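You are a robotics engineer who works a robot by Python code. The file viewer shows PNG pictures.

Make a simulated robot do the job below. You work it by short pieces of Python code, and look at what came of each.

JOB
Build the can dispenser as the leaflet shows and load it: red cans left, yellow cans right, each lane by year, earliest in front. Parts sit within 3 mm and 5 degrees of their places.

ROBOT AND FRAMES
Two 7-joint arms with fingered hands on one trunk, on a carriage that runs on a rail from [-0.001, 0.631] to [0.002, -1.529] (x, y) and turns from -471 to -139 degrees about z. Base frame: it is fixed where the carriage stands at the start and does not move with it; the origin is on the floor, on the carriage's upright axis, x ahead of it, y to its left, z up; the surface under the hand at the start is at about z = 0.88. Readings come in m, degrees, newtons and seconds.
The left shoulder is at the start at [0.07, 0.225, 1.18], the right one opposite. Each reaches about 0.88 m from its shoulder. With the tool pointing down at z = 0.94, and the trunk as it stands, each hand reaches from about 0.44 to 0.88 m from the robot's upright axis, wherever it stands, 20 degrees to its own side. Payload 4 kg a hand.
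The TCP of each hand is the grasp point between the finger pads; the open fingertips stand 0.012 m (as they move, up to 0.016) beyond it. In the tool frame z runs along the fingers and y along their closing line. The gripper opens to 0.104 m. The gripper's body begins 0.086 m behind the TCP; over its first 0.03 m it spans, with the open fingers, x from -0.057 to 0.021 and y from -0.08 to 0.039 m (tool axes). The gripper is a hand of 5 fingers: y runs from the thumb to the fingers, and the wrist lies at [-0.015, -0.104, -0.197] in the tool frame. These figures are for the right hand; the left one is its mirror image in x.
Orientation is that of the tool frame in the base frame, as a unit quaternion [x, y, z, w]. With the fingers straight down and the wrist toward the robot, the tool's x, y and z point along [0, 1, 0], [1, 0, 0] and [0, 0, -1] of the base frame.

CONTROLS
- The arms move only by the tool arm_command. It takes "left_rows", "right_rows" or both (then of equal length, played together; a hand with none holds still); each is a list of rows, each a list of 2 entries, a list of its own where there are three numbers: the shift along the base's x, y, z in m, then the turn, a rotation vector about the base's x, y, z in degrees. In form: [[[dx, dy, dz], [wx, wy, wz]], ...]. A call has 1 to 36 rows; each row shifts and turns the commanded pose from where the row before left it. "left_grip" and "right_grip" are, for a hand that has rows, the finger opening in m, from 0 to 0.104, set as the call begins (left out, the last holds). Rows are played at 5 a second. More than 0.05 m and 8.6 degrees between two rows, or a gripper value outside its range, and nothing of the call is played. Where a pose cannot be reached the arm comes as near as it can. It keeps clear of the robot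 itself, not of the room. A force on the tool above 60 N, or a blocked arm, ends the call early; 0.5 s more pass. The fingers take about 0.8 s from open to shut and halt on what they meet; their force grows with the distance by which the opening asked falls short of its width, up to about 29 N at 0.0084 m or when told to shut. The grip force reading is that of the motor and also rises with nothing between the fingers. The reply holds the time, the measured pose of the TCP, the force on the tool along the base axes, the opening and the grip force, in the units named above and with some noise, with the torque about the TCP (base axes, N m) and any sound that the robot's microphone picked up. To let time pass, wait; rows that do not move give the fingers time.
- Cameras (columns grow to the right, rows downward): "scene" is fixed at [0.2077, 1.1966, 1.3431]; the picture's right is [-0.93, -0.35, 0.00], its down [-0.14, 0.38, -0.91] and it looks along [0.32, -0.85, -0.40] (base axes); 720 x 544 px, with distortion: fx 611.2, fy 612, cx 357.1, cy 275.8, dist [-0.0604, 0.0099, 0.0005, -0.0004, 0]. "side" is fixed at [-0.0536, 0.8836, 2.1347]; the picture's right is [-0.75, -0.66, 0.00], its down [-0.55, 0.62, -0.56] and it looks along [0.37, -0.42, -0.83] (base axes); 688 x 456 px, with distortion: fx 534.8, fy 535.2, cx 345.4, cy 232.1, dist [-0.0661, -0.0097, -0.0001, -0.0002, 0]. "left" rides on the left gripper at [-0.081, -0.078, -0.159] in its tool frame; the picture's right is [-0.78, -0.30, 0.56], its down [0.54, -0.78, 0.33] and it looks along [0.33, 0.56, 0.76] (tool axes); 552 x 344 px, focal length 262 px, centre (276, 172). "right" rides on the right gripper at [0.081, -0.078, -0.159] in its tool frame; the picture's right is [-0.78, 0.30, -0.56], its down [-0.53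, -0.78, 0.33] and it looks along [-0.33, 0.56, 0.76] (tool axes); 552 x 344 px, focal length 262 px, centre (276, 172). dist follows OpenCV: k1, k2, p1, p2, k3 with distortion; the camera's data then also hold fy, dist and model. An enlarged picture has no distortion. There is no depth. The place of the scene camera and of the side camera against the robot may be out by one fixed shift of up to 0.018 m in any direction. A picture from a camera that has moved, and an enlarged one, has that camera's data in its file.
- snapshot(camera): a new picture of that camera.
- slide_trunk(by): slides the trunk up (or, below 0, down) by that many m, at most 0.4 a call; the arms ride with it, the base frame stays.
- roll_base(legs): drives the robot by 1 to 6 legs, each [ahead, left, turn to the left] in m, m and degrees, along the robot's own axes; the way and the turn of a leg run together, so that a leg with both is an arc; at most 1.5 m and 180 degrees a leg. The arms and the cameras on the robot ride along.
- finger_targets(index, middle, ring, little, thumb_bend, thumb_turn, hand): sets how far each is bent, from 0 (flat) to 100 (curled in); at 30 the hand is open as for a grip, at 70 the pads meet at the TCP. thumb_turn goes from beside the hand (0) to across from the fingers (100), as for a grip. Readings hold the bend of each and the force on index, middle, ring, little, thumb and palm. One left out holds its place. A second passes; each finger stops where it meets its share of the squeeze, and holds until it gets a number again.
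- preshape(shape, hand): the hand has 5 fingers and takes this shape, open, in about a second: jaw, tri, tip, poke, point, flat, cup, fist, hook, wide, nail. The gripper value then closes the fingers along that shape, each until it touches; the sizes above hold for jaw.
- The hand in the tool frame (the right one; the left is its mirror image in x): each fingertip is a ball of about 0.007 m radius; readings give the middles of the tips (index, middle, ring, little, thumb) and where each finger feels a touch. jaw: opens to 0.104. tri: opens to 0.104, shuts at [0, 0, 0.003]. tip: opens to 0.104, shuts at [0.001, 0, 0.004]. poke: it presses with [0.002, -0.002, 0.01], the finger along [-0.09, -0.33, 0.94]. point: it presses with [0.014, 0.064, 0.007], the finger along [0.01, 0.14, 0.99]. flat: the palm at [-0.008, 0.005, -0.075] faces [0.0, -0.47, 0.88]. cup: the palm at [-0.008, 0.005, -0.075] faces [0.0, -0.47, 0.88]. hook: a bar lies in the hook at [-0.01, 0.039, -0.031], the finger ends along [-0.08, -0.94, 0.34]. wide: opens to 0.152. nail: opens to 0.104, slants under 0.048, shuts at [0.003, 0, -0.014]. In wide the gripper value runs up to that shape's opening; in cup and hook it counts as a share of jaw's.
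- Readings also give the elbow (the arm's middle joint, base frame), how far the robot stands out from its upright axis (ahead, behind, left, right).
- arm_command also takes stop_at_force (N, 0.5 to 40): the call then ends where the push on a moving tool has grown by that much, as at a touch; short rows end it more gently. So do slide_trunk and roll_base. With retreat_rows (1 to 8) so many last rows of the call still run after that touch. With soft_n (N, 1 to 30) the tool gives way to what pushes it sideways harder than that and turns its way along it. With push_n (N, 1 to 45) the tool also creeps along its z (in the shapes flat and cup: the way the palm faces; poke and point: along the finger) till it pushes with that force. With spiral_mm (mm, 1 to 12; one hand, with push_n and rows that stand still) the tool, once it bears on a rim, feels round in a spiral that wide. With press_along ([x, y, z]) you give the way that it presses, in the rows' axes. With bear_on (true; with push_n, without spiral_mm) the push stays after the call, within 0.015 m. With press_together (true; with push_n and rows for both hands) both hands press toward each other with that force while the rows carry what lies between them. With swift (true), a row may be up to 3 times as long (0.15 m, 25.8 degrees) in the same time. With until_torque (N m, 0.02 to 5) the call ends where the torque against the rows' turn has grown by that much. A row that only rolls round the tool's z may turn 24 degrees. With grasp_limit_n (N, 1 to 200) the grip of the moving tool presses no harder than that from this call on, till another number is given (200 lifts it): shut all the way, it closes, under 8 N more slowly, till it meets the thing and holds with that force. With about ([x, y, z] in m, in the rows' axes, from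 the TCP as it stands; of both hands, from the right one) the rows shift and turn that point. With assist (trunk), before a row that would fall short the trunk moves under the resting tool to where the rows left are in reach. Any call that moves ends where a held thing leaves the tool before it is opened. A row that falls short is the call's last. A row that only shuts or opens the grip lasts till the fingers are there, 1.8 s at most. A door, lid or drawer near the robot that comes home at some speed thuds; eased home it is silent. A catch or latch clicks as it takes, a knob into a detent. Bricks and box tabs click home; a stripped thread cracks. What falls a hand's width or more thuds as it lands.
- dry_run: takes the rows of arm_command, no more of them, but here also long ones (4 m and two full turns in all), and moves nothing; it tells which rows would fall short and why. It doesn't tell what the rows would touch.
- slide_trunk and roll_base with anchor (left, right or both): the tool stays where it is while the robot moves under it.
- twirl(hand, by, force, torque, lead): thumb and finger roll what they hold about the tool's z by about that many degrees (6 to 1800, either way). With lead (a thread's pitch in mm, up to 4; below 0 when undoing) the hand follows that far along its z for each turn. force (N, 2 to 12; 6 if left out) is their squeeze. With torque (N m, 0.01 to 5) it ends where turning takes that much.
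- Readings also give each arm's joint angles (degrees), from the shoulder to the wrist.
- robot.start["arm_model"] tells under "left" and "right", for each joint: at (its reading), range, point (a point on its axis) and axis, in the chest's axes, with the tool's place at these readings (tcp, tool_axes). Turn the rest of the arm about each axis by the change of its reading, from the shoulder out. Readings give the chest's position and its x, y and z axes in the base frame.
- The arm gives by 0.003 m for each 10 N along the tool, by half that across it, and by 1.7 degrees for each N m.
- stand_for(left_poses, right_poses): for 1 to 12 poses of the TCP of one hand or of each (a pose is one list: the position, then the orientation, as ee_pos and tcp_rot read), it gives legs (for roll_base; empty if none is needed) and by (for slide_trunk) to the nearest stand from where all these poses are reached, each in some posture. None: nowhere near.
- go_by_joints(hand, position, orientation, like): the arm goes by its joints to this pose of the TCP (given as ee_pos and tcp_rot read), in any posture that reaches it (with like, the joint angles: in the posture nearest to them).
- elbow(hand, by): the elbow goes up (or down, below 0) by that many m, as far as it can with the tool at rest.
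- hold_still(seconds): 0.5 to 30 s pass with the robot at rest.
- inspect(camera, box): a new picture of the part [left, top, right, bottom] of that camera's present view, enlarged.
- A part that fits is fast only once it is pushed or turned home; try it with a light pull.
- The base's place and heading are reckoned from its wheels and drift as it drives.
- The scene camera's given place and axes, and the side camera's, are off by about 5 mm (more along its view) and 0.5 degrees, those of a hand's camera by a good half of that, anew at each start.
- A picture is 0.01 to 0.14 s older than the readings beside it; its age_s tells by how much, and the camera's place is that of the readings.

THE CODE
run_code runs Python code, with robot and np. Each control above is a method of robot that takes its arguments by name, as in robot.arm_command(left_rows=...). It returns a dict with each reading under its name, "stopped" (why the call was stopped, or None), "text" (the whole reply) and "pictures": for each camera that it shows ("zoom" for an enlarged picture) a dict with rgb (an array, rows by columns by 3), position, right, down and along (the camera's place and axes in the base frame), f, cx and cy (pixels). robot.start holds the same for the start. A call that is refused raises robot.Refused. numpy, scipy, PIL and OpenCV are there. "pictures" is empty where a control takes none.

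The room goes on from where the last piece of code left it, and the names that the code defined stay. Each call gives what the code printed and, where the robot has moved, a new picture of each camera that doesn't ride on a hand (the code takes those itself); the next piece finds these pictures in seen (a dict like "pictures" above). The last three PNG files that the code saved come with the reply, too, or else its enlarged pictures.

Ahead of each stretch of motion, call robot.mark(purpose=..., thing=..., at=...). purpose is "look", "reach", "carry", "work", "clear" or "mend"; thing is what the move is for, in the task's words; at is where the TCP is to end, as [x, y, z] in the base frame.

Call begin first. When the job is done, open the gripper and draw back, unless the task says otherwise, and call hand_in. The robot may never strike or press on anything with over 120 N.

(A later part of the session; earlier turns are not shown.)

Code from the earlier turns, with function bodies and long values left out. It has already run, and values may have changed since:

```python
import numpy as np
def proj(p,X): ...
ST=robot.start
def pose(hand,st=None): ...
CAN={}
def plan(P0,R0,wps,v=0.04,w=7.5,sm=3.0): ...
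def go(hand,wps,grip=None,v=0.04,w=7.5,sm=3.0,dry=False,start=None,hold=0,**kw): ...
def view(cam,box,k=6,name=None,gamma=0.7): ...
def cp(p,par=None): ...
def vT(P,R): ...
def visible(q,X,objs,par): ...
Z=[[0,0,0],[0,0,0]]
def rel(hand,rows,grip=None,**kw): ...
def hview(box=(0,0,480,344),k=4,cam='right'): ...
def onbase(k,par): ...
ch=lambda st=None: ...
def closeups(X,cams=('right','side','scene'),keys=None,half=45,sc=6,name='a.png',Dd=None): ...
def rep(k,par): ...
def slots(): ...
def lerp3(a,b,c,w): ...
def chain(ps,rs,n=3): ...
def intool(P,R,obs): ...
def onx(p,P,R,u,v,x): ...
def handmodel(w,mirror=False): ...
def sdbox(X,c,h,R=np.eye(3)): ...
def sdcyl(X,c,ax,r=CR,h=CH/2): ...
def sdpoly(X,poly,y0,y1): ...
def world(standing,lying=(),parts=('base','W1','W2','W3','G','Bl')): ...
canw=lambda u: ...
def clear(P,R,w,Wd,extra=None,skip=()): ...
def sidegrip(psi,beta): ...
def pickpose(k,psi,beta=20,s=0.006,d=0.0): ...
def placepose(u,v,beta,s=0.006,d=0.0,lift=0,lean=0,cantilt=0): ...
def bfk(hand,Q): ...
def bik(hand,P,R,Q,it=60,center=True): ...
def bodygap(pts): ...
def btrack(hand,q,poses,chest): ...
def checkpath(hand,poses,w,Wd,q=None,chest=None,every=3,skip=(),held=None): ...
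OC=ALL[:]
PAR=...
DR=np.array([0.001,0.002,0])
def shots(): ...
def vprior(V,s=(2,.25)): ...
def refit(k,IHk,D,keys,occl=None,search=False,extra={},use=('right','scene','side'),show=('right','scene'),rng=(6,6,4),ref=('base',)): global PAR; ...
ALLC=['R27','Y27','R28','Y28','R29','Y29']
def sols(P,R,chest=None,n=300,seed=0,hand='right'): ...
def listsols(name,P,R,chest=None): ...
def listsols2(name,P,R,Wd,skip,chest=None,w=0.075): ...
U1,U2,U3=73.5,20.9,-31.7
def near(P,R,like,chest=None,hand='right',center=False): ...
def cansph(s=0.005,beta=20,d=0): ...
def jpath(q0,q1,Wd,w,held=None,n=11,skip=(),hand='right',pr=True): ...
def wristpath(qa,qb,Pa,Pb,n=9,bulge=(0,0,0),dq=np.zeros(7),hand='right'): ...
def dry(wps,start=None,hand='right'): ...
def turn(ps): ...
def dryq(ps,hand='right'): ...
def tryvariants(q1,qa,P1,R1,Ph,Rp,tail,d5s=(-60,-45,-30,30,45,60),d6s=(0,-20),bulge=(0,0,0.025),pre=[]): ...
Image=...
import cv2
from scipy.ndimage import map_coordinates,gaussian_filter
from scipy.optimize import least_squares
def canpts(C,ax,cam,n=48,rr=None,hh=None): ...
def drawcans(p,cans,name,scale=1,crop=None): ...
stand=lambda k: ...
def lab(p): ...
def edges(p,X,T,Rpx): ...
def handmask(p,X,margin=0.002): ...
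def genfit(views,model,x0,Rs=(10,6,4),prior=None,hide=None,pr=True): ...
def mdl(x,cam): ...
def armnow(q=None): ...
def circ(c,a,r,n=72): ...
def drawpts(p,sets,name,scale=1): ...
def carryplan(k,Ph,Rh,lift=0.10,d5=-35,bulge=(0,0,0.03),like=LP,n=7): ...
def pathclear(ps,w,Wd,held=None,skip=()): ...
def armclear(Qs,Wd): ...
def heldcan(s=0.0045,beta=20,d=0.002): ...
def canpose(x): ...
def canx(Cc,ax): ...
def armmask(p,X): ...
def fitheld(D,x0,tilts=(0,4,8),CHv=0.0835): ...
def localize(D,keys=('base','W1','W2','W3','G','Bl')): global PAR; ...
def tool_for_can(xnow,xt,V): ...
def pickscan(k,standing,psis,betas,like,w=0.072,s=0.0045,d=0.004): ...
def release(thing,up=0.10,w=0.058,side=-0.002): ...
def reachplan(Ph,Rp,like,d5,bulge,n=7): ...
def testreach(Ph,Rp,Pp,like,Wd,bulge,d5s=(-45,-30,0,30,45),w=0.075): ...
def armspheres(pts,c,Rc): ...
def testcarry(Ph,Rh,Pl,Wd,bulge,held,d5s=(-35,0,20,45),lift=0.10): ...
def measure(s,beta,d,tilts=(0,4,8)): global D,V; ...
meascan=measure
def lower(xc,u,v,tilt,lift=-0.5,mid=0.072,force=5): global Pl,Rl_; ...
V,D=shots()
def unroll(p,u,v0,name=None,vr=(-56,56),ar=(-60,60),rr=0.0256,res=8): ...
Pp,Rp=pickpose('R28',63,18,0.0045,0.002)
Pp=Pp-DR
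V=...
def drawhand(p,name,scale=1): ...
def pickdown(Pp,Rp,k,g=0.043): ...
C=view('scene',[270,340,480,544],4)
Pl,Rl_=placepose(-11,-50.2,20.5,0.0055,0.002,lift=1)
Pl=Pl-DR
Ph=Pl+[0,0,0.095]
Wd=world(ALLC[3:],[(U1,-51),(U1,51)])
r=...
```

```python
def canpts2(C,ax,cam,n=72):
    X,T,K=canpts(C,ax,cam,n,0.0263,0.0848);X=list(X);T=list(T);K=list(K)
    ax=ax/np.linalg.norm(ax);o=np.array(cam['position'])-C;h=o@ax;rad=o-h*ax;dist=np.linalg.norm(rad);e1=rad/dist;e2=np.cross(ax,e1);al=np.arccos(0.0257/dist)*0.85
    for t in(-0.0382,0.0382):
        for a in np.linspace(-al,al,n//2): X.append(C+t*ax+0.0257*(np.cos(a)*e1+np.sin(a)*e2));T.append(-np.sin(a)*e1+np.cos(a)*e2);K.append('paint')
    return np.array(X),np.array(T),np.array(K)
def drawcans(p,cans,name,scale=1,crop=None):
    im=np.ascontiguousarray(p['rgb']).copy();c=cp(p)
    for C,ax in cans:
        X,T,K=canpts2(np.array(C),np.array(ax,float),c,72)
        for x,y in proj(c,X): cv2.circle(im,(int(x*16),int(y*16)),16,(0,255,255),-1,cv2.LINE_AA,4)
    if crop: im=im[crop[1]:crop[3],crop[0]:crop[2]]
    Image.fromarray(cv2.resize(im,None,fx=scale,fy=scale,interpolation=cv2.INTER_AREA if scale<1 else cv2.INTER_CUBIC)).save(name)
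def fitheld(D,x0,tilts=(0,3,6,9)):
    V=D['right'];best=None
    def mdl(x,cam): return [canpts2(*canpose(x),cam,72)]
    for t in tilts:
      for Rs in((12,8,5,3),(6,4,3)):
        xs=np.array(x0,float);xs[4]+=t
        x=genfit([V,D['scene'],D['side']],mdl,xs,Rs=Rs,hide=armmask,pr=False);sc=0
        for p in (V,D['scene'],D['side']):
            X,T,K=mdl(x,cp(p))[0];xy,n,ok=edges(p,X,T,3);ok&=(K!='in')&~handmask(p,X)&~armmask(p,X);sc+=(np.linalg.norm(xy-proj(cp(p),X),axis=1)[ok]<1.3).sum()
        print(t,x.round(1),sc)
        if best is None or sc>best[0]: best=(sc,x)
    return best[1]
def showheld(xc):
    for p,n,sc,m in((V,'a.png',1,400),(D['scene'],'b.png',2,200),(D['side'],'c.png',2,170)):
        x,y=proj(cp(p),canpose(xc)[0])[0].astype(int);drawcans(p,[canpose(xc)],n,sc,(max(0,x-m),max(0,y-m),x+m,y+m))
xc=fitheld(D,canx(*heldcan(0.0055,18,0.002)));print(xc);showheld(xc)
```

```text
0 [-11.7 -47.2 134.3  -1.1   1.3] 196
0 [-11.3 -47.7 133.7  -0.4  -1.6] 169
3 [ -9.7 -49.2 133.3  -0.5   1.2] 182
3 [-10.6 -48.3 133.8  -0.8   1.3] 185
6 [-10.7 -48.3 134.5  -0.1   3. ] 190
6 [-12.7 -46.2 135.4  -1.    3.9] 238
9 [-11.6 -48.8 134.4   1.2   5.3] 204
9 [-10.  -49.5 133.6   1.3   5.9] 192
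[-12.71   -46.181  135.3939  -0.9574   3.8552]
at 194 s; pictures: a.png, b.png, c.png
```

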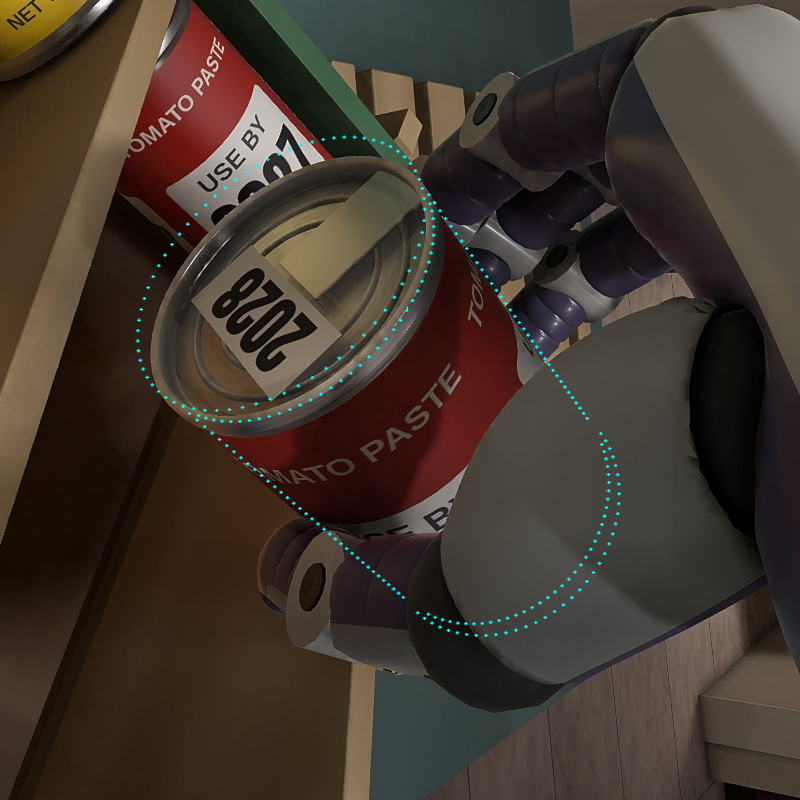

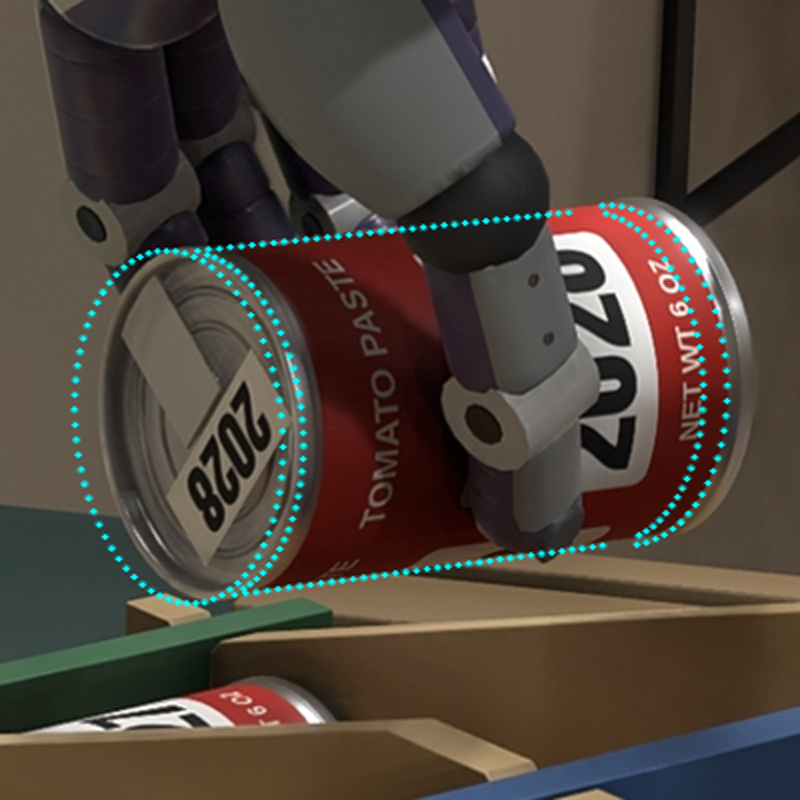

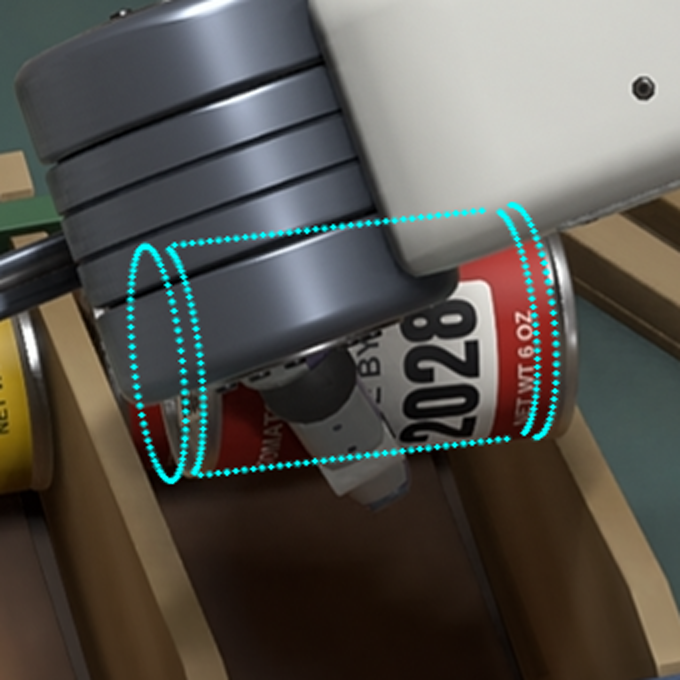

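```python
def chroma(p,col):
    key='_ch'+col
    if key not in p:
        im=gaussian_filter(np.asarray(p['rgb']).astype(float),(1,1,0));R_,G_,B_=im[...,0],im[...,1],im[...,2];s=im.max(2)+12
        p[key]=(R_-np.maximum(G_,B_))/s if col=='R' else (np.minimum(R_,G_*1.15)-B_)/s
    return p[key]
def paintpts(C,ax,cam,n=36):
    ax=ax/np.linalg.norm(ax);o=np.array(cam['position'])-C;h=o@ax;rad=o-h*ax;dist=np.linalg.norm(rad);e1=rad/dist;e2=np.cross(ax,e1);rr=0.0258;al=np.arccos(rr/dist);X=[];T=[];O=[]
    for sg in(-1,1):
        for a in np.linspace(-0.85*al,0.85*al,n): X.append(C+sg*0.0382*ax+rr*(np.cos(a)*e1+np.sin(a)*e2));T.append(-np.sin(a)*e1+np.cos(a)*e2);O.append(sg*ax)
        nr=np.cos(al)*e1+sg*np.sin(al)*e2
        for t in np.linspace(-0.034,0.034,n): X.append(C+t*ax+rr*nr);T.append(ax);O.append(nr)
    return np.array(X),np.array(T),np.array(O)
def cedges(p,X,T,O,Rpx,col):
    c=cp(p);x=proj(c,X);t=proj(c,X+1e-4*T)-x;t/=np.linalg.norm(t,axis=1,keepdims=True).clip(1e-9);n=np.c_[-t[:,1],t[:,0]];n*=np.sign(np.sum((proj(c,X+1e-4*O)-x)*n,1))[:,None]
    ss=np.arange(-Rpx-2,Rpx+2.01,0.5);L=chroma(p,col);H,W=L.shape;pr=0
    for a in(-2,0,2):
        xy=x[:,None]+ss[None,:,None]*n[:,None]+a*t[:,None];pr=pr+map_coordinates(L,[xy[...,1],xy[...,0]],order=1,mode='nearest')/3
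    g=pr[:,:-8]-pr[:,8:];s2=ss[4:-4];g=g*(pr[:,:-8]>0.35);i=(g*np.exp(-0.5*(s2/(1.5*Rpx))**2)).argmax(1)
    ok=(g[np.arange(len(i)),i]>0.12)&(i>0)&(i<len(s2)-1)&(x.min(1)>Rpx)&(x[:,0]<W-Rpx)&(x[:,1]<H-Rpx)
    return x+s2[i][:,None]*n,n,ok
def fitcan(views,x0,col,Rs=(30,20,10,5,4),posef=canpose,hide=None,prior=None):
    x=np.array(x0,float)
    for Rpx in Rs:
        obs=[]
        for p in views:
            c=cp(p);X,T,O=paintpts(*posef(x),c);xy,n,ok=cedges(p,X,T,O,Rpx,col);ok&=~handmask(p,X)&~armmask(p,X)
            if hide: ok&=~hide(p,X)
            obs.append((p,c,xy,n,ok))
        f=lambda x:np.concatenate([np.sum((proj(c,paintpts(*posef(x),c)[0])-xy)*n,1)[ok] for p,c,xy,n,ok in obs]+([prior(x)] if prior else []))
        s=least_squares(f,x,loss='cauchy',f_scale=max(1,Rpx/6),max_nfev=30);x=s.x
    print('fit',x.round(1),[(o[0]['cam'],int(o[4].sum())) for o in obs],'med',np.median(np.abs(s.fun)).round(2));return x
x0=canx(*heldcan(0.0055,18,0.002))
for t in(2,7): xc=fitcan([V,D['scene'],D['side']],x0+[0,0,0,0,t],'R')
showheld(xc)
```

```text
fit [-14.2 -49.7 136.   -1.9   3.2] [('right', 56), ('scene', 104), ('side', 38)] med 0.48
fit [-14.2 -49.7 136.   -1.9   3.2] [('right', 56), ('scene', 104), ('side', 38)] med 0.49
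at 194 s; pictures: a.png, b.png, c.png
```

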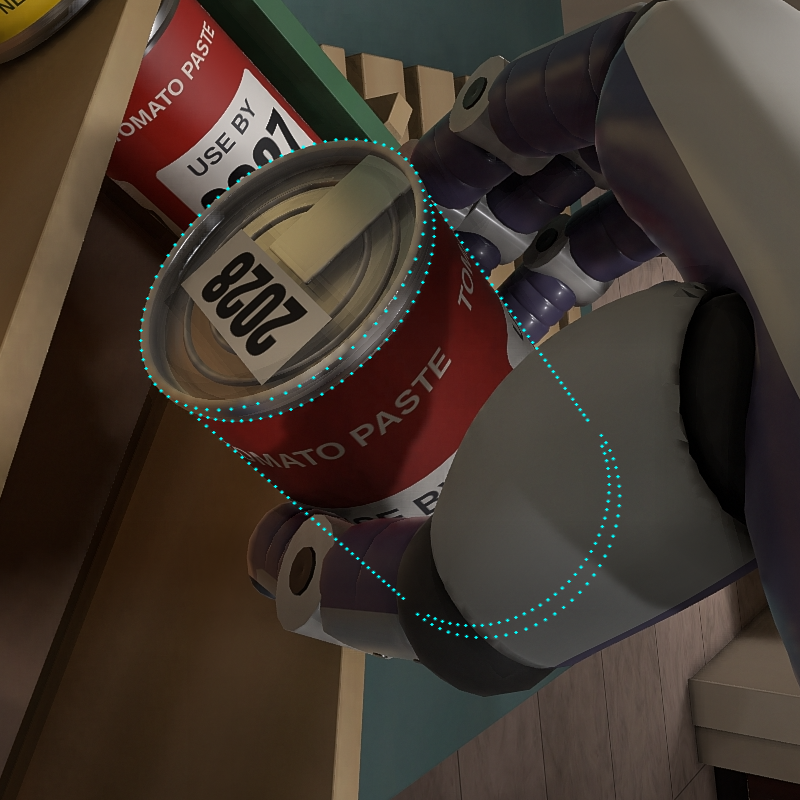

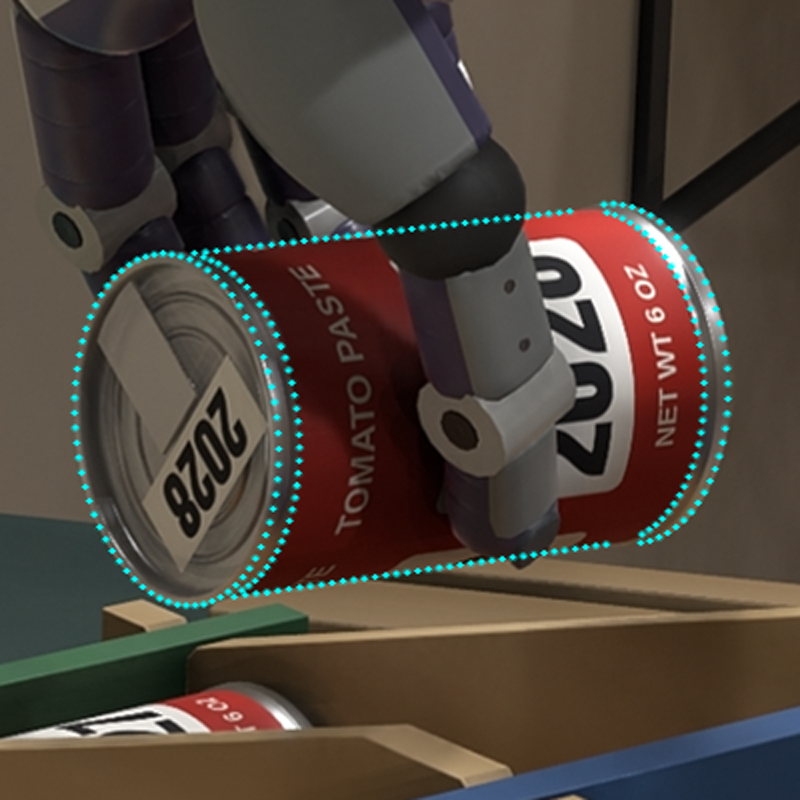

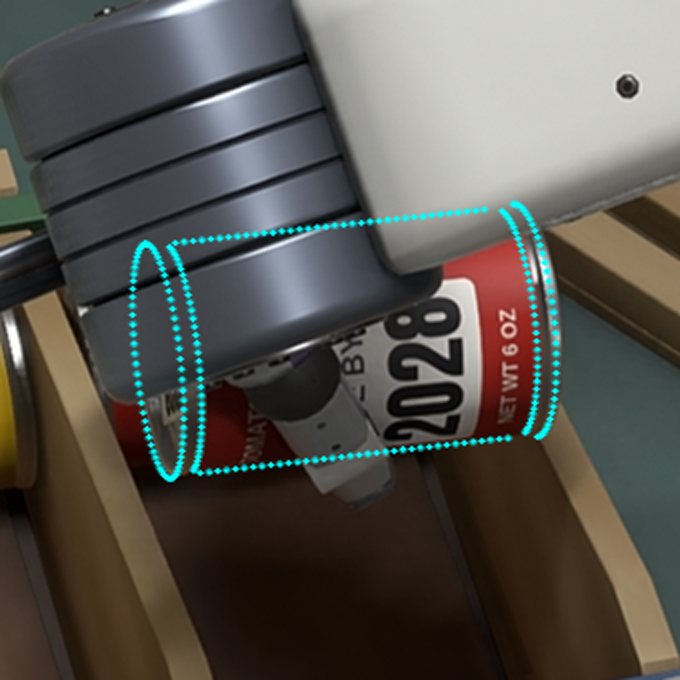

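```python
for tilt in(2.5,3.5,4.5):
    for u in(-16,-12):
      for lift in(-0.5,2):
        xt=np.array([u,-50.7,canw(u)+42*np.sin(np.radians(tilt))+lift,0,tilt]);Pl,Rl_,Pw,Rw=tool_for_can(xc,xt,V)
        print(tilt,u,lift,'can gap',round((93.2-85.5*np.cos(np.radians(tilt))-52.6*np.sin(np.radians(tilt)))/2,1),clear(Pw,Rw,0.058,Wd)[:3])
```

```text
2.5 -16 -0.5 can gap 2.7 [(0.4, 'W2', 'thumb'), (8.6, 'base', 'thumb'), (11.0, 'can0', 'middle')]
2.5 -16 2 can gap 2.7 [(0.8, 'W2', 'thumb'), (11.1, 'base', 'thumb'), (12.2, 'can0', 'middle')]
2.5 -12 -0.5 can gap 2.7 [(0.5, 'W2', 'thumb'), (7.2, 'can0', 'middle'), (8.6, 'base', 'thumb')]
2.5 -12 2 can gap 2.7 [(0.9, 'W2', 'thumb'), (8.4, 'can0', 'middle'), (11.1, 'base', 'thumb')]
3.5 -16 -0.5 can gap 2.3 [(1.6, 'W2', 'thumb'), (9.4, 'base', 'thumb'), (11.4, 'can0', 'middle')]
3.5 -16 2 can gap 2.3 [(2.1, 'W2', 'thumb'), (11.9, 'W3', 'little'), (11.9, 'base', 'thumb')]
3.5 -12 -0.5 can gap 2.3 [(1.7, 'W2', 'thumb'), (7.6, 'can0', 'middle'), (9.4, 'base', 'thumb')]
3.5 -12 2 can gap 2.3 [(2.3, 'W2', 'thumb'), (8.8, 'can0', 'middle'), (11.9, 'W3', 'little')]
4.5 -16 -0.5 can gap 1.9 [(2.9, 'W2', 'thumb'), (10.2, 'base', 'thumb'), (11.5, 'W3', 'little')]
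4.5 -16 2 can gap 1.9 [(3.5, 'W2', 'thumb'), (11.5, 'W3', 'little'), (12.7, 'base', 'thumb')]
4.5 -12 -0.5 can gap 1.9 [(3.1, 'W2', 'thumb'), (8.0, 'can0', 'middle'), (10.2, 'base', 'thumb')]
4.5 -12 2 can gap 1.9 [(3.7, 'W2', 'thumb'), (9.2, 'can0', 'middle'), (11.5, 'W3', 'little')]
at 194 s; pictures: none, as the robot has not moved
```

```python
r,xt=lower(xc,-12,-50.7,3.7,lift=0,mid=0.085)
S=view('side',[295,150,430,272],6);C=view('scene',[290,150,510,315],6)
drawcans(S,[canpose(xt)],'a.png');drawcans(C,[canpose(xt)],'b.png',0.8)
```

```text
ok
stop: None t 198.7 P [0.4868 0.1454 0.9403] phi -34.54 z [-0.19   -0.2822 -0.9403] F [-0.7, -1.0, 0.7] M [0.22, -0.05, 0.05] w 0.0428 gf 12.4 ff [4.1, 4.8, 2.2, 0.0, 13.5, 0.0] q [81.7, 54.7, -124.5, 94.2, -146.0, 65.6, -86.7] chest [-0.0014, 0.6271, 1.3815]
[-0.0012 -0.0015  0.002 ]
at 199 s; pictures: scene, side, a.png, b.png
```

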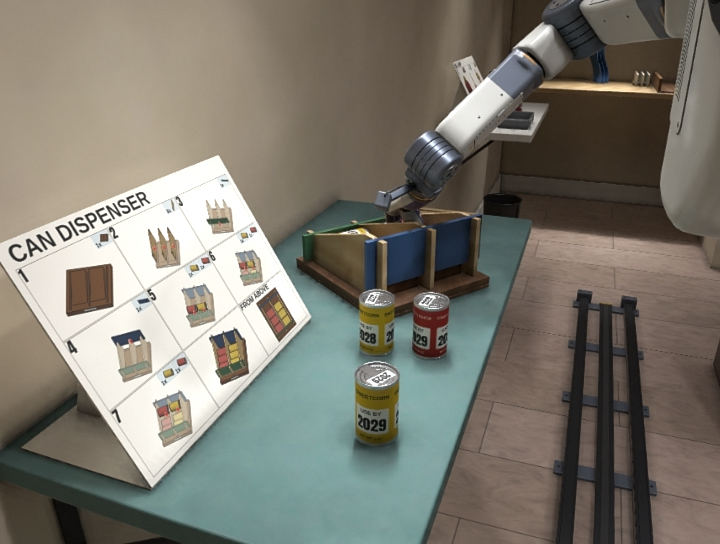

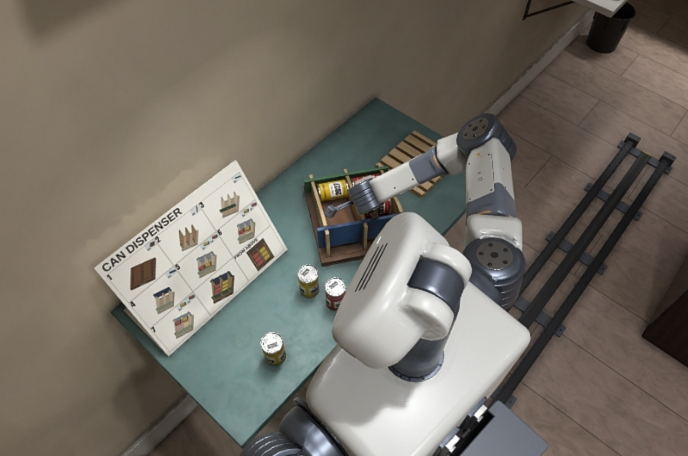

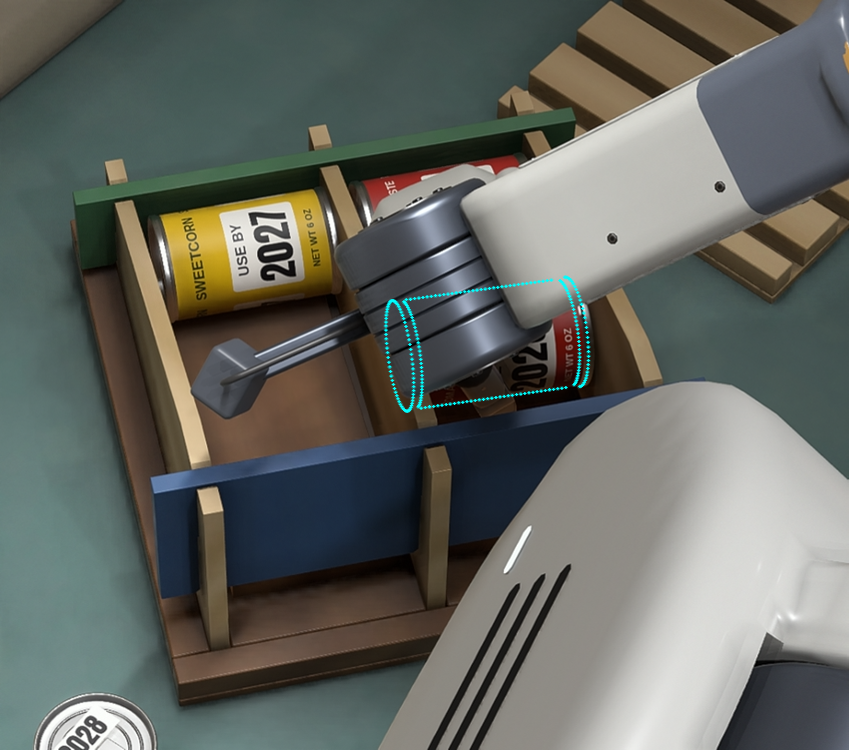

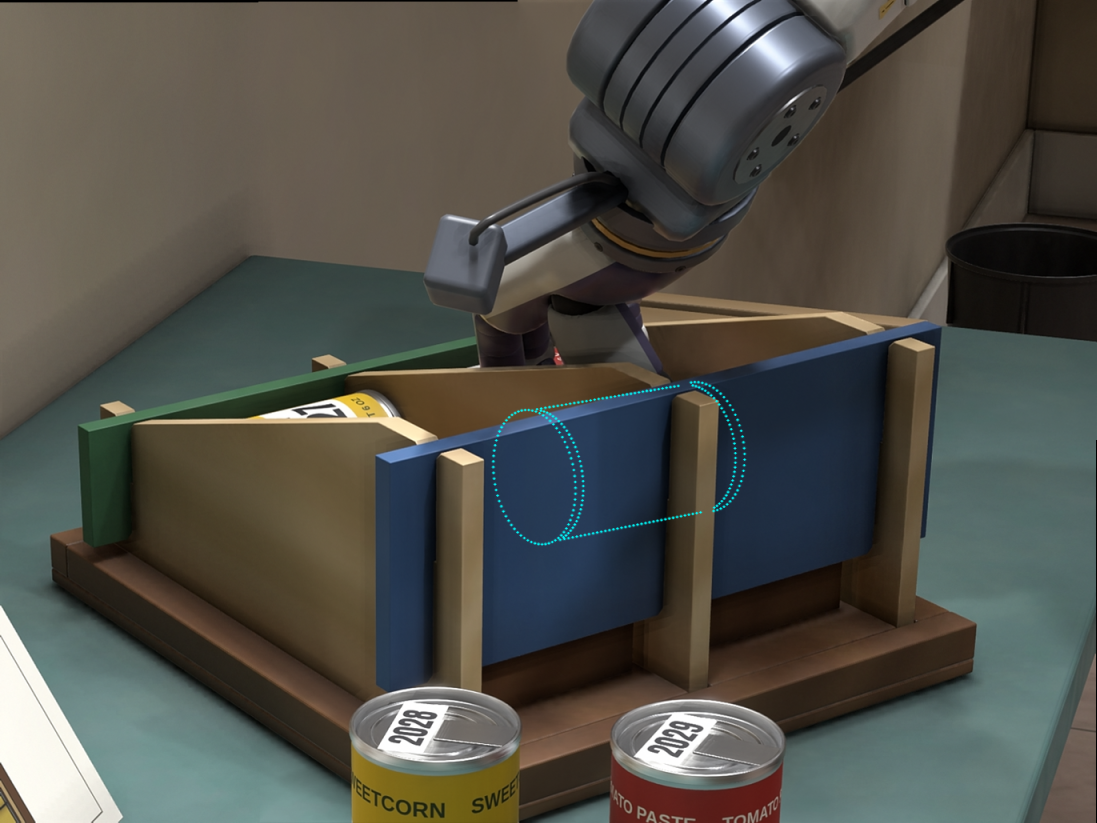

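```python
r=release('red 2028 can',up=0.11,w=0.058,side=0.001)
V,D=shots();localize(D);S=D['side']
cs=[canpose([U1,-50.7,canw(U1),0,0]),canpose([U1,51.3,canw(U1),0,0]),canpose([U2,-50.7,canw(U2),0,0])]
drawcans(S,cs,'a.png');drawcans(V,cs,'b.png',0.6)
```

```text
stop: None t 201.2 P [0.4862 0.1456 1.0513] phi -34.53 z [-0.1907 -0.2848 -0.9394] F [-0.4, 0.6, 0.2] M [-0.02, -0.01, 0.0] w 0.0585 gf 0.1 ff [0.1, 0.0, 0.0, 0.0, 0.1, 0.0] q [94.8, 62.4, -121.9, 105.4, -138.6, 74.6, -97.1] chest [-0.0007, 0.6271, 1.3845]
[]
right:1822pts med 0.52
v_V81 [ 0.83  2.55 -0.58 -0.04  0.37 -0.09] +- [0.1  0.09 0.09 0.03 0.02 0.02]
at 201 s; pictures: scene, side, a.png, b.png
```

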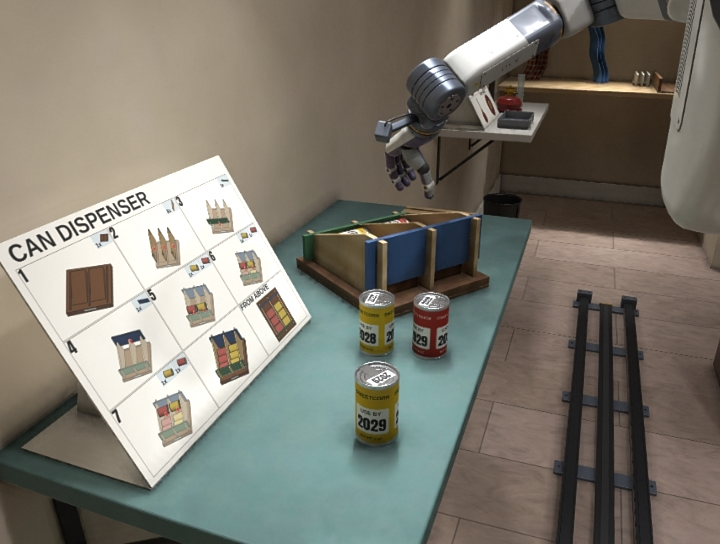

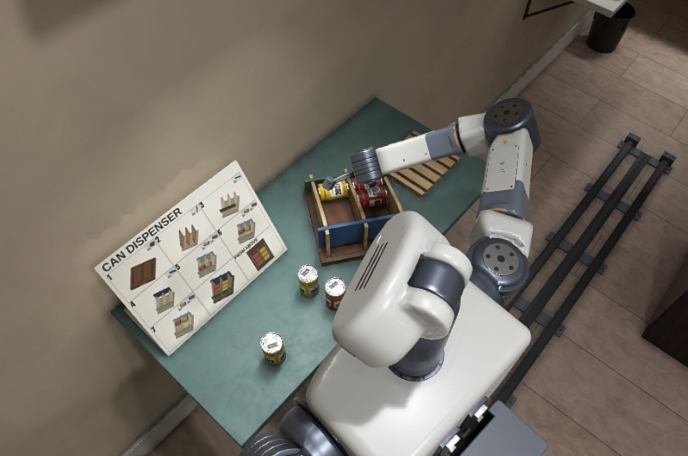

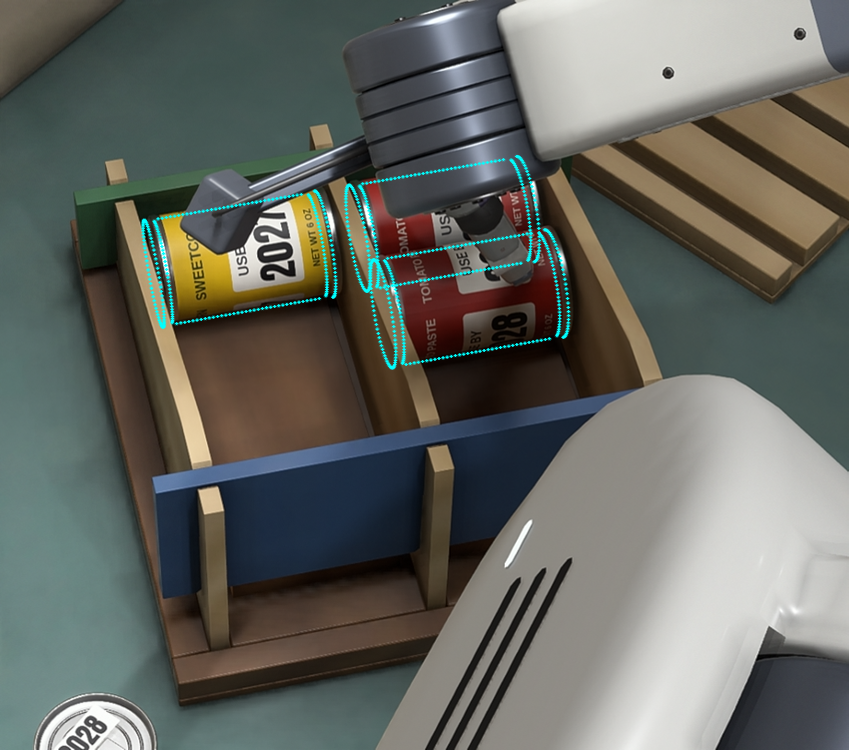

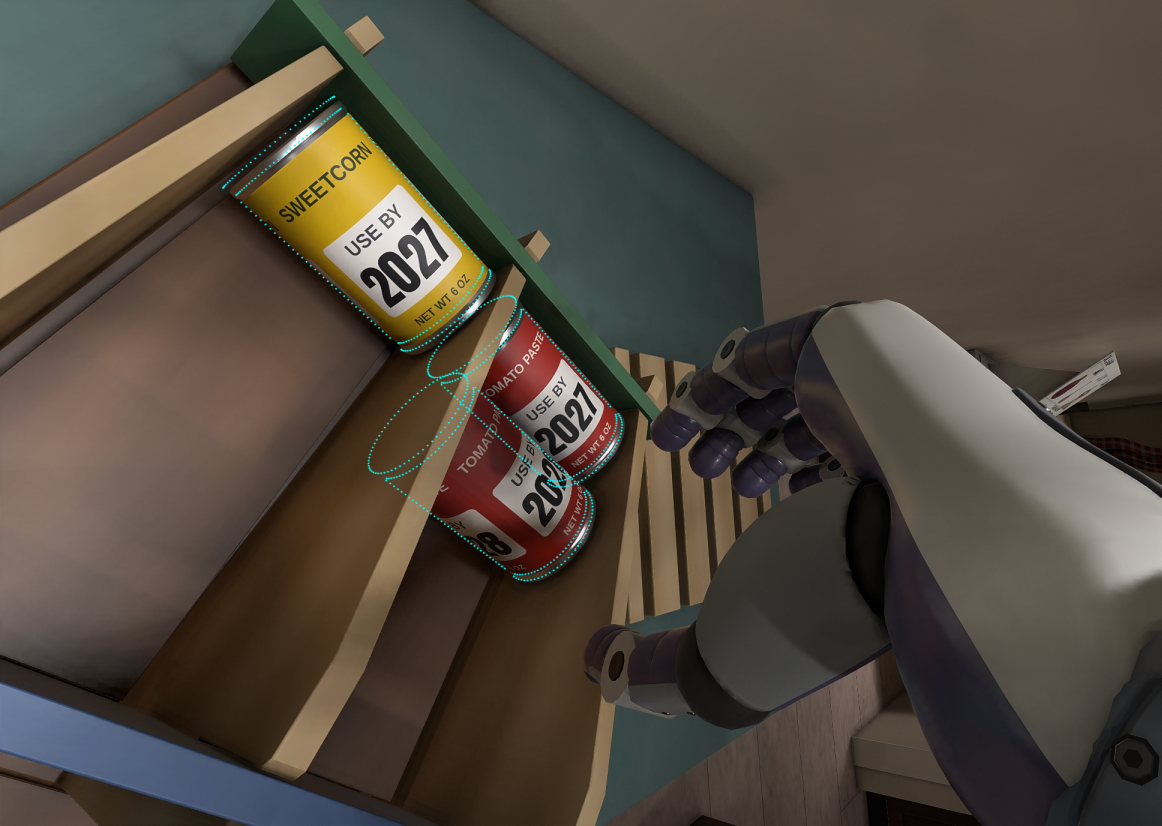

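```python
def occ(others):
    def f(p,X):
        c=cp(p);o=np.array(c['position']);bad=~visible(c,X,OC,PAR)
        for xo in others:
            Cc,ax=canpose(xo);ts=np.linspace(0.002,0.08,40);d=o-X;d/=np.linalg.norm(d,axis=1)[:,None];Y=(X[:,None]+ts[None,:,None]*d[:,None]).reshape(-1,3)
            bad|=(sdcyl(Y,Cc,ax).reshape(len(X),-1)<0.0003).any(1)
        return bad
    return f
def lanecans(views,items):
    out={}
    for k,(u,v) in items.items():
        others=[[uu,vv,canw(uu),0,0] for kk,(uu,vv) in items.items() if kk!=k]
        pf=lambda x:canpose([x[0],x[1],canw(x[0]),x[2],0]);print(k,end=' ')
        out[k]=fitcan(views,[u,v,0],k[0],Rs=(14,8,4),posef=pf,hide=occ(others))
    return out
items={'R27':(U1,-50.7),'Y27':(U1,51.3),'R28':(U2,-50.7)}
for vs in([V],[S],[V,S]): lanecans(vs,items)
print(PAR['base'],[onbase(k,PAR)[0].round(1) for k in('W1','W2','W3')])
```

```text
R27 fit [ 75.  -52.3   0.3] [('right', 81)] med 0.49
Y27 fit [74.  48.8  0.1] [('right', 126)] med 0.42
R28 fit [ 21.7 -52.5   0. ] [('right', 57)] med 0.49
R27 fit [ 74.2 -52.5   0.2] [('side', 11)] med 0.08
Y27 fit [78.6 48.3  1.9] [('side', 104)] med 0.98
R28 fit [ 23.  -52.8   0.4] [('side', 76)] med 0.48
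R27 fit [ 75.  -52.3   0.4] [('right', 81), ('side', 10)] med 0.47
Y27 fit [74.9 48.7  0.1] [('right', 143), ('side', 95)] med 0.86
R28 fit [ 21.9 -52.7  -0.2] [('right', 58), ('side', 75)] med 0.47
[522.0941 179.6434 901.2207   0.       0.     -36.0959] [array([ -0.5, 102.4, -14.3]), array([ -0.5,   0.3, -14.4]), array([  -0.3, -101.6,  -14.5])]
at 201 s; pictures: none, as the robot has not moved
```

```python
LY=[(U1,-51),(U1,51),(U2,-51)]
Wd=world(ALLC[3:],LY)
best=[]
for beta in(18,22,26):
    for psi in range(-60,181,5):
        c=clear(*pickpose('Y28',psi,beta,0.0055,0.002),0.066,Wd,skip=('Y28','table'))[0];best.append((c,psi,beta))
print(sorted(best)[::-1][:6])
for beta in(40,45,50,60):
    for s in(0.012,0.022):
        print(beta,s,[(psi,)+clear(*pickpose('Y28',psi,beta,s,0.001),0.070,Wd,skip=('Y28','table'))[0][:2] for psi in(20,35,50,65,80)],clear(*pickpose('Y28',50,beta,s,0.001),0.070,{'Y28':Wd['Y28']}))
Wd2=world(ALLC[4:],LY);res=[]
for x_ in np.arange(0.44,0.53,0.015):
    for y_ in np.arange(0.50,0.66,0.015):
        CAN['Y28b']=np.array([x_,y_])
        c,psi=max((clear(*pickpose('Y28b',psi,18,0.0045,0.002),0.072,Wd2,skip=('table',))[0],psi) for psi in range(30,91,5))
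        res.append((round(float(np.hypot(x_-0.4607,y_-0.4367)),3),round(x_,3),round(y_,3),psi,c))
for t in sorted(res):
    if t[4][0]>17 and t[0]<0.17: print(t)
```

```text
[((18.5, 'W1', 'wrist'), 175, 26), ((12.7, 'leaflet', 'wrist'), 175, 22), ((7.4, 'leaflet', 'wrist'), 175, 18), ((4.6, 'leaflet', 'wrist'), 180, 26), ((2.6, 'W1', 'wrist'), 170, 18), ((1.0, 'W1', 'wrist'), 170, 22)]
40 0.012 [(20, -16.5, 'R29'), (35, -9.2, 'R29'), (50, -9.3, 'R29'), (65, -11.5, 'R29'), (80, -6.9, 'R29')] [(7.8, 'Y28', 'thumb')]
40 0.022 [(20, -9.4, 'R29'), (35, -1.4, 'R29'), (50, -1.2, 'R29'), (65, -6.4, 'R29'), (80, -5.5, 'R29')] [(7.8, 'Y28', 'thumb')]
45 0.012 [(20, -11.2, 'R29'), (35, -3.8, 'R29'), (50, -5.7, 'R29'), (65, -8.5, 'R29'), (80, -6.6, 'R29')] [(7.7, 'Y28', 'thumb')]
45 0.022 [(20, -3.9, 'R29'), (35, 4.8, 'R29'), (50, 2.3, 'R29'), (65, -3.6, 'R29'), (80, -4.5, 'R29')] [(7.7, 'Y28', 'thumb')]
50 0.012 [(20, -6.1, 'R29'), (35, 2.4, 'R29'), (50, -1.7, 'R29'), (65, -5.4, 'R29'), (80, -6.1, 'R29')] [(7.6, 'Y28', 'thumb')]
50 0.022 [(20, 0.8, 'R29'), (35, 11.5, 'R29'), (50, 5.4, 'R29'), (65, -0.8, 'R29'), (80, -3.8, 'R29')] [(7.6, 'Y28', 'thumb')]
60 0.012 [(20, 2.5, 'R29'), (35, 14.7, 'R29'), (50, 6.4, 'R29'), (65, -0.4, 'R29'), (80, -4.1, 'R29')] [(6.8, 'Y28', 'index')]
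60 0.022 [(20, 8.3, 'R29'), (35, 21.3, 'R29'), (50, 11.7, 'R29'), (65, 4.4, 'R29'), (80, -1.5, 'R29')] [(7.2, 'Y28', 'thumb')]
(0.095, np.float64(0.515), np.float64(0.515), 30, (21.0, 'R29', 'palm'))
(0.096, np.float64(0.485), np.float64(0.53), 30, (18.8, 'R29', 'palm'))
(0.101, np.float64(0.5), np.float64(0.53), 30, (26.4, 'R29', 'palm'))
(0.105, np.float64(0.53), np.float64(0.515), 30, (18.5, 'R29', 'wrist'))
(0.108, np.float64(0.455), np.float64(0.545), 30, (19.6, 'Y29', 'thumb'))
(0.108, np.float64(0.515), np.float64(0.53), 30, (34.1, 'R29', 'palm'))
(0.109, np.float64(0.47), np.float64(0.545), 30, (26.1, 'R29', 'palm'))
(0.111, np.float64(0.485), np.float64(0.545), 30, (31.7, 'R29', 'palm'))
(0.115, np.float64(0.5), np.float64(0.545), 30, (39.3, 'R29', 'palm'))
(0.116, np.float64(0.53), np.float64(0.53), 30, (33.4, 'R29', 'wrist'))
(0.121, np.float64(0.515), np.float64(0.545), 30, (40.0, 'Y29', 'wrist'))
(0.124, np.float64(0.47), np.float64(0.56), 50, (20.9, 'Y29', 'thumb'))
(0.126, np.float64(0.485), np.float64(0.56), 45, (29.2, 'Y29', 'thumb'))
(0.129, np.float64(0.5), np.float64(0.56), 40, (37.9, 'Y29', 'thumb'))
(0.129, np.float64(0.53), np.float64(0.545), 30, (35.1, 'Y29', 'wrist'))
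(0.135, np.float64(0.515), np.float64(0.56), 35, (38.3, 'Y29', 'wrist'))
(0.14, np.float64(0.485), np.float64(0.575), 50, (20.6, 'Y29', 'thumb'))
(0.141, np.float64(0.53), np.float64(0.56), 40, (35.3, 'R29', 'wrist'))
(0.144, np.float64(0.5), np.float64(0.575), 45, (30.0, 'Y29', 'thumb'))
(0.149, np.float64(0.515), np.float64(0.575), 45, (38.4, 'R29', 'wrist'))
(0.155, np.float64(0.53), np.float64(0.575), 45, (34.5, 'leaflet', 'ring'))
(0.158, np.float64(0.5), np.float64(0.59), 55, (25.9, 'Y29', 'thumb'))
(0.163, np.float64(0.515), np.float64(0.59), 50, (35.0, 'Y29', 'thumb'))
(0.168, np.float64(0.53), np.float64(0.59), 50, (29.4, 'R29', 'wrist'))
at 201 s; pictures: none, as the robot has not moved
```

```python
def famA(name,P,R):
    Q,m,pts=sols(P,R,n=400);ok=(Q[:,4]<10)&(Q[:,6]<0)&(Q[:,2]<0);Q,m,pts=Q[ok],m[ok],pts[ok];print(name);seen_=set()
    for i in np.argsort(Q[:,2]):
        key=(int(Q[i,2]//15),Q[i,5]>0)
        if key in seen_: continue
        seen_.add(key);print('   ',Q[i].round(0),'m',round(m[i]),'elbow',pts[i,3].round(2))
famA('steep 40/60',*pickpose('Y28',40,60,0.018,0.001))
CAN['Y28b']=np.array([0.505,0.575])
famA('steep b 50/60',*pickpose('Y28b',50,60,0.018,0.001))
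famA('mid b 50/40',*pickpose('Y28b',50,40,0.012,0.001))
famA('side b 50/18',*pickpose('Y28b',50,18,0.0045,0.002))
```

```text
steep 40/60
steep b 50/60
    [  82.    9. -136.  102. -159.   72.   -4.] m 5 elbow [0.38 0.33 1.33]
    [  81.   11. -133.  102. -161.   73.   -7.] m 3 elbow [0.37 0.32 1.32]
mid b 50/40
    [  80.    7. -147.  101.   -2.  -75. -155.] m 0 elbow [0.38 0.34 1.31]
    [  71.   17. -133.  101.   -9.  -74. -170.] m 2 elbow [0.35 0.28 1.26]
side b 50/18
    [  67.   10. -147.   90.  -26.  -83. -137.] m 0 elbow [0.35 0.32 1.24]
    [  57.   20. -129.   90.  -38.  -75. -150.] m 18 elbow [0.31 0.27 1.2 ]
    [  49.   25. -117.   90.  -44.  -69. -158.] m 14 elbow [0.27 0.25 1.17]
    [  41.   28. -105.   90.  -50.  -63. -164.] m 8 elbow [0.24 0.24 1.15]
    [  29.   29.  -88.   90.  -56.  -54. -172.] m 0 elbow [0.18 0.24 1.12]
    [ -13.   -6.  -15.   90. -164.    4. -126.] m 0 elbow [-0.    0.44  1.05]
at 201 s; pictures: none, as the robot has not moved
```

```python
def bestA(P,R,sg,n=60):
    c,Rc=ch();rs=np.random.RandomState(1)
    Q=np.array([70,40,-115,100,-130 if sg>0 else -50,60*sg,-90 if sg>0 else -150])+rs.uniform(-1,1,(n,7))*[40,25,35,10,35,25,40]
    Q,e,m,pts=bik('right',np.tile(Rc.T@(P-c),(n,1)),np.tile(Rc.T@R,(n,1,1)),Q,it=50,center=True)
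    ok=(e<0.5)&(Q[:,5]*sg>0)&(Q[:,4]<40)&(Q[:,6]<40)
    if not ok.any(): return None,-1
    i=np.where(ok)[0][m[ok].argmax()];return Q[i],m[i]
for beta in(55,70,90,105):
    for psi in(-30,-10,10,30,50,70,90,110,130):
        P,R=pickpose('Y28',psi,beta,0.024,0.0);c=clear(P,R,0.068,Wd,skip=('Y28','table'))[0]
        qp,mp=bestA(P,R,1,16);qn,mn=bestA(P,R,-1,16)
        print(beta,psi,c,'| +',None if qp is None else qp.round(0),round(mp),'| -',None if qn is None else qn.round(0),round(mn))
```

```text
55 -30 (-18.4, 'R29', 'little') | + [  75.    9. -123.   90. -117.  104.   40.] 11 | - None -1
55 -10 (-19.3, 'R29', 'little') | + [  76.   13. -128.  101. -132.  101.   32.] 14 | - None -1
55 10 (-5.9, 'R29', 'little') | + [  77.   20. -132.  110. -150.   96.   21.] 14 | - [  78.   19. -133.  110.   31.  -95. -158.] 14
55 30 (16.5, 'R29', 'little') | + None -1 | - [  82.   24. -142.  116.   14.  -84. -166.] 5
55 50 (8.8, 'R29', 'thumb') | + None -1 | - None -1
55 70 (0.1, 'R29', 'thumb') | + [  -4.   34.  -25.  113. -162.   45. -116.] 2 | - None -1
55 90 (-1.8, 'R29', 'thumb') | + [  29.   57.  -66.  106. -141.   23. -115.] 23 | - None -1
55 110 (-7.0, 'W1', 'palm') | + None -1 | - [  83.   48. -135.   96. -135.   -9. -104.] 12
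55 130 (-11.3, 'W1', 'palm') | + None -1 | - [  90.   37. -147.   84. -156.  -30.  -87.] 0
70 -30 (-17.2, 'R29', 'little') | + [  79.   12. -122.   89. -106.   97.   26.] 18 | - None -1
70 -10 (-9.8, 'R29', 'little') | + [  79.   16. -124.   98. -121.   96.   16.] 19 | - None -1
70 10 (6.0, 'R29', 'little') | + [  78.   21. -125.  107. -137.   93.    4.] 22 | - None -1
70 30 (26.3, 'R29', 'little') | + [  78.   28. -128.  113. -152.   86.  -10.] 12 | - None -1
70 50 (17.9, 'R29', 'thumb') | + None -1 | - None -1
70 70 (5.7, 'R29', 'thumb') | + None -1 | - None -1
70 90 (-0.7, 'R29', 'thumb') | + [  32.   54.  -68.  112. -155.   43. -109.] 9 | - None -1
70 110 (1.8, 'R29', 'thumb') | + [  56.   56.  -93.  105. -129.   25. -135.] 35 | - None -1
70 130 (11.7, 'R29', 'thumb') | + None -1 | - None -1
90 -30 (-9.2, 'R29', 'little') | + [  80.   14. -120.   81.  -92.   94.    4.] 21 | - None -1
90 -10 (-1.6, 'R29', 'little') | + [  81.   15. -121.   88. -103.   93.   -6.] 22 | - None -1
90 10 (18.0, 'R29', 'little') | + [  81.   18. -122.   96. -116.   92.  -17.] 23 | - None -1
90 30 (35.2, 'W1', 'ring') | + [  79.   23. -121.  104. -131.   90.  -30.] 25 | - None -1
90 50 (26.3, 'R29', 'thumb') | + [  80.   28. -124.  110. -144.   83.  -43.] 20 | - None -1
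90 70 (12.0, 'R29', 'thumb') | + [  79.   35. -124.  113. -155.   73.  -59.] 9 | - None -1
90 90 (1.5, 'R29', 'thumb') | + [  73.   43. -117.  114. -162.   60.  -82.] 2 | - None -1
90 110 (-0.0, 'R29', 'thumb') | + [  50.   51.  -86.  113. -155.   49. -125.] 9 | - None -1
90 130 (8.5, 'R29', 'thumb') | + [  66.   52. -104.  108. -139.   31. -146.] 25 | - None -1
105 -30 (0.3, 'R29', 'ring') | + [  80.   13. -120.   70.  -80.   95.  -13.] 20 | - None -1
105 -10 (6.7, 'R29', 'little') | + [  81.   13. -122.   77.  -91.   95.  -23.] 20 | - None -1
105 10 (24.1, 'R29', 'little') | + [  82.   13. -123.   84. -103.   94.  -33.] 21 | - None -1
105 30 (36.4, 'W1', 'ring') | + [  82.   15. -124.   93. -116.   92.  -42.] 23 | - None -1
105 50 (28.8, 'R29', 'thumb') | + [  80.   20. -122.  101. -131.   91.  -55.] 24 | - None -1
105 70 (15.1, 'R29', 'thumb') | + [  81.   24. -126.  108. -144.   84.  -66.] 20 | - None -1
105 90 (3.5, 'R29', 'thumb') | + [  81.   31. -127.  113. -156.   74.  -80.] 8 | - None -1
105 110 (-0.9, 'R29', 'thumb') | + None -1 | - None -1
105 130 (5.1, 'R29', 'thumb') | + [  53.   51.  -92.  114. -161.   48. -142.] 3 | - None -1
at 201 s; pictures: none, as the robot has not moved
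```

```python
def gp(k,psi,beta,s,d=0.002,up=0):
    P,R=pickpose(k,psi,beta,s,d);return P+[0,0,up]-DR,R
CAN['Y28b']=np.array([0.508,0.598]);Wd=world(ALLC[3:],LY);Wb=world(['Y28b']+ALLC[4:],LY)
for psi in(35,45,55): print(psi,[clear(*pickpose('Y28',psi,92,0.022,d),0.072,Wd)[:3] for d in(0.002,)])
print([ (psi,clear(*pickpose('Y28b',psi,18,0.0045,0.001),0.074,Wb,skip=('table','Y28b'))[:2]) for psi in(50,55,60)])
def swing(p1,p2,pe=55):
    return [gp('Y28b',p1,70,0.020,0.0),gp('Y28b',p2,48,0.016,0),gp('Y28b',(p2+pe)/2+4,32,0.011,0),gp('Y28b',pe,18,0.0045,0.001)]
for p0,p1,p2 in[(90,95,95),(100,105,100),(110,112,105),(120,120,110),(110,120,118)]:
    head=[gp('Y28',45,92,0.022,up=0.11),gp('Y28',45,92,0.022),gp('Y28',45,92,0.022,up=0.015),gp('Y28b',p0,92,0.022,up=0.015),gp('Y28b',p0,92,0.022)]
    sw=plan(*head[-1],swing(p1,p2),0.03,7.5,2.0);Pe,Re=sw[-1]
    shift=plan(*head[1],head[2:],0.03,7.5,2.0)
    print((p0,p1,p2),len(sw),turn([head[-1]]+sw),dryq(head+sw+[(Pe+[0,0,0.1],Re)]),pathclear(sw,0.074,Wb,skip=('table',)),pathclear(shift,0.046,Wd,skip=('Y28',))[:2])
```

```text
35 [[(7.2, 'Y28', 'thumb'), (32.9, 'W1', 'ring'), (37.2, 'Bl', 'middle')]]
45 [[(7.2, 'Y28', 'thumb'), (32.7, 'R29', 'thumb'), (32.9, 'W1', 'ring')]]
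55 [[(7.2, 'Y28', 'thumb'), (24.9, 'R29', 'thumb'), (33.8, 'W1', 'little')]]
[(50, [(24.6, 'Y29', 'thumb'), (47.2, 'R29', 'wrist')]), (55, [(28.0, 'Y29', 'thumb'), (29.9, 'R29', 'wrist')]), (60, [(11.5, 'R29', 'wrist'), (30.6, 'Y29', 'thumb')])]
(90, 95, 95) 15 94 (row 21: the arm would meet the robot's body; sh [(0, 'R29', 'wrist', 11), (7, 'Y28b', 'thumb', 0), (28, 'Y29', 'thumb', 14), (43, 'leaflet', 'ring', 7)] [(34, 'R29', 'thumb', 0), (39, 'W1', 'ring', 0)]
(100, 105, 100) 16 98 (row 22: the arm would meet the robot's body; sh [(-4, 'R29', 'wrist', 11), (7, 'Y28b', 'thumb', 0), (28, 'Y29', 'thumb', 15), (42, 'leaflet', 'ring', 6)] [(34, 'R29', 'thumb', 0), (39, 'W1', 'ring', 0)]
(110, 112, 105) 16 103 (row 22: the arm would meet the robot's body; sh [(-6, 'R29', 'wrist', 11), (7, 'Y28b', 'thumb', 0), (28, 'Y29', 'thumb', 15), (40, 'leaflet', 'ring', 7)] [(34, 'R29', 'thumb', 0), (39, 'W1', 'ring', 0)]
(120, 120, 110) 17 108 (row 23: the arm would meet the robot's body; sh [(-9, 'R29', 'wrist', 12), (7, 'Y28b', 'thumb', 0), (28, 'Y29', 'thumb', 16), (39, 'leaflet', 'little', 6)] [(34, 'R29', 'thumb', 0), (39, 'W1', 'ring', 0)]
(110, 120, 118) 18 114 (row 24: the arm would meet the robot's body; sh [(-13, 'R29', 'wrist', 13), (7, 'Y28b', 'thumb', 0), (28, 'Y29', 'thumb', 17), (36, 'leaflet', 'little', 7)] [(34, 'R29', 'thumb', 0), (39, 'W1', 'ring', 0)]
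at 201 s; pictures: scene, side
```

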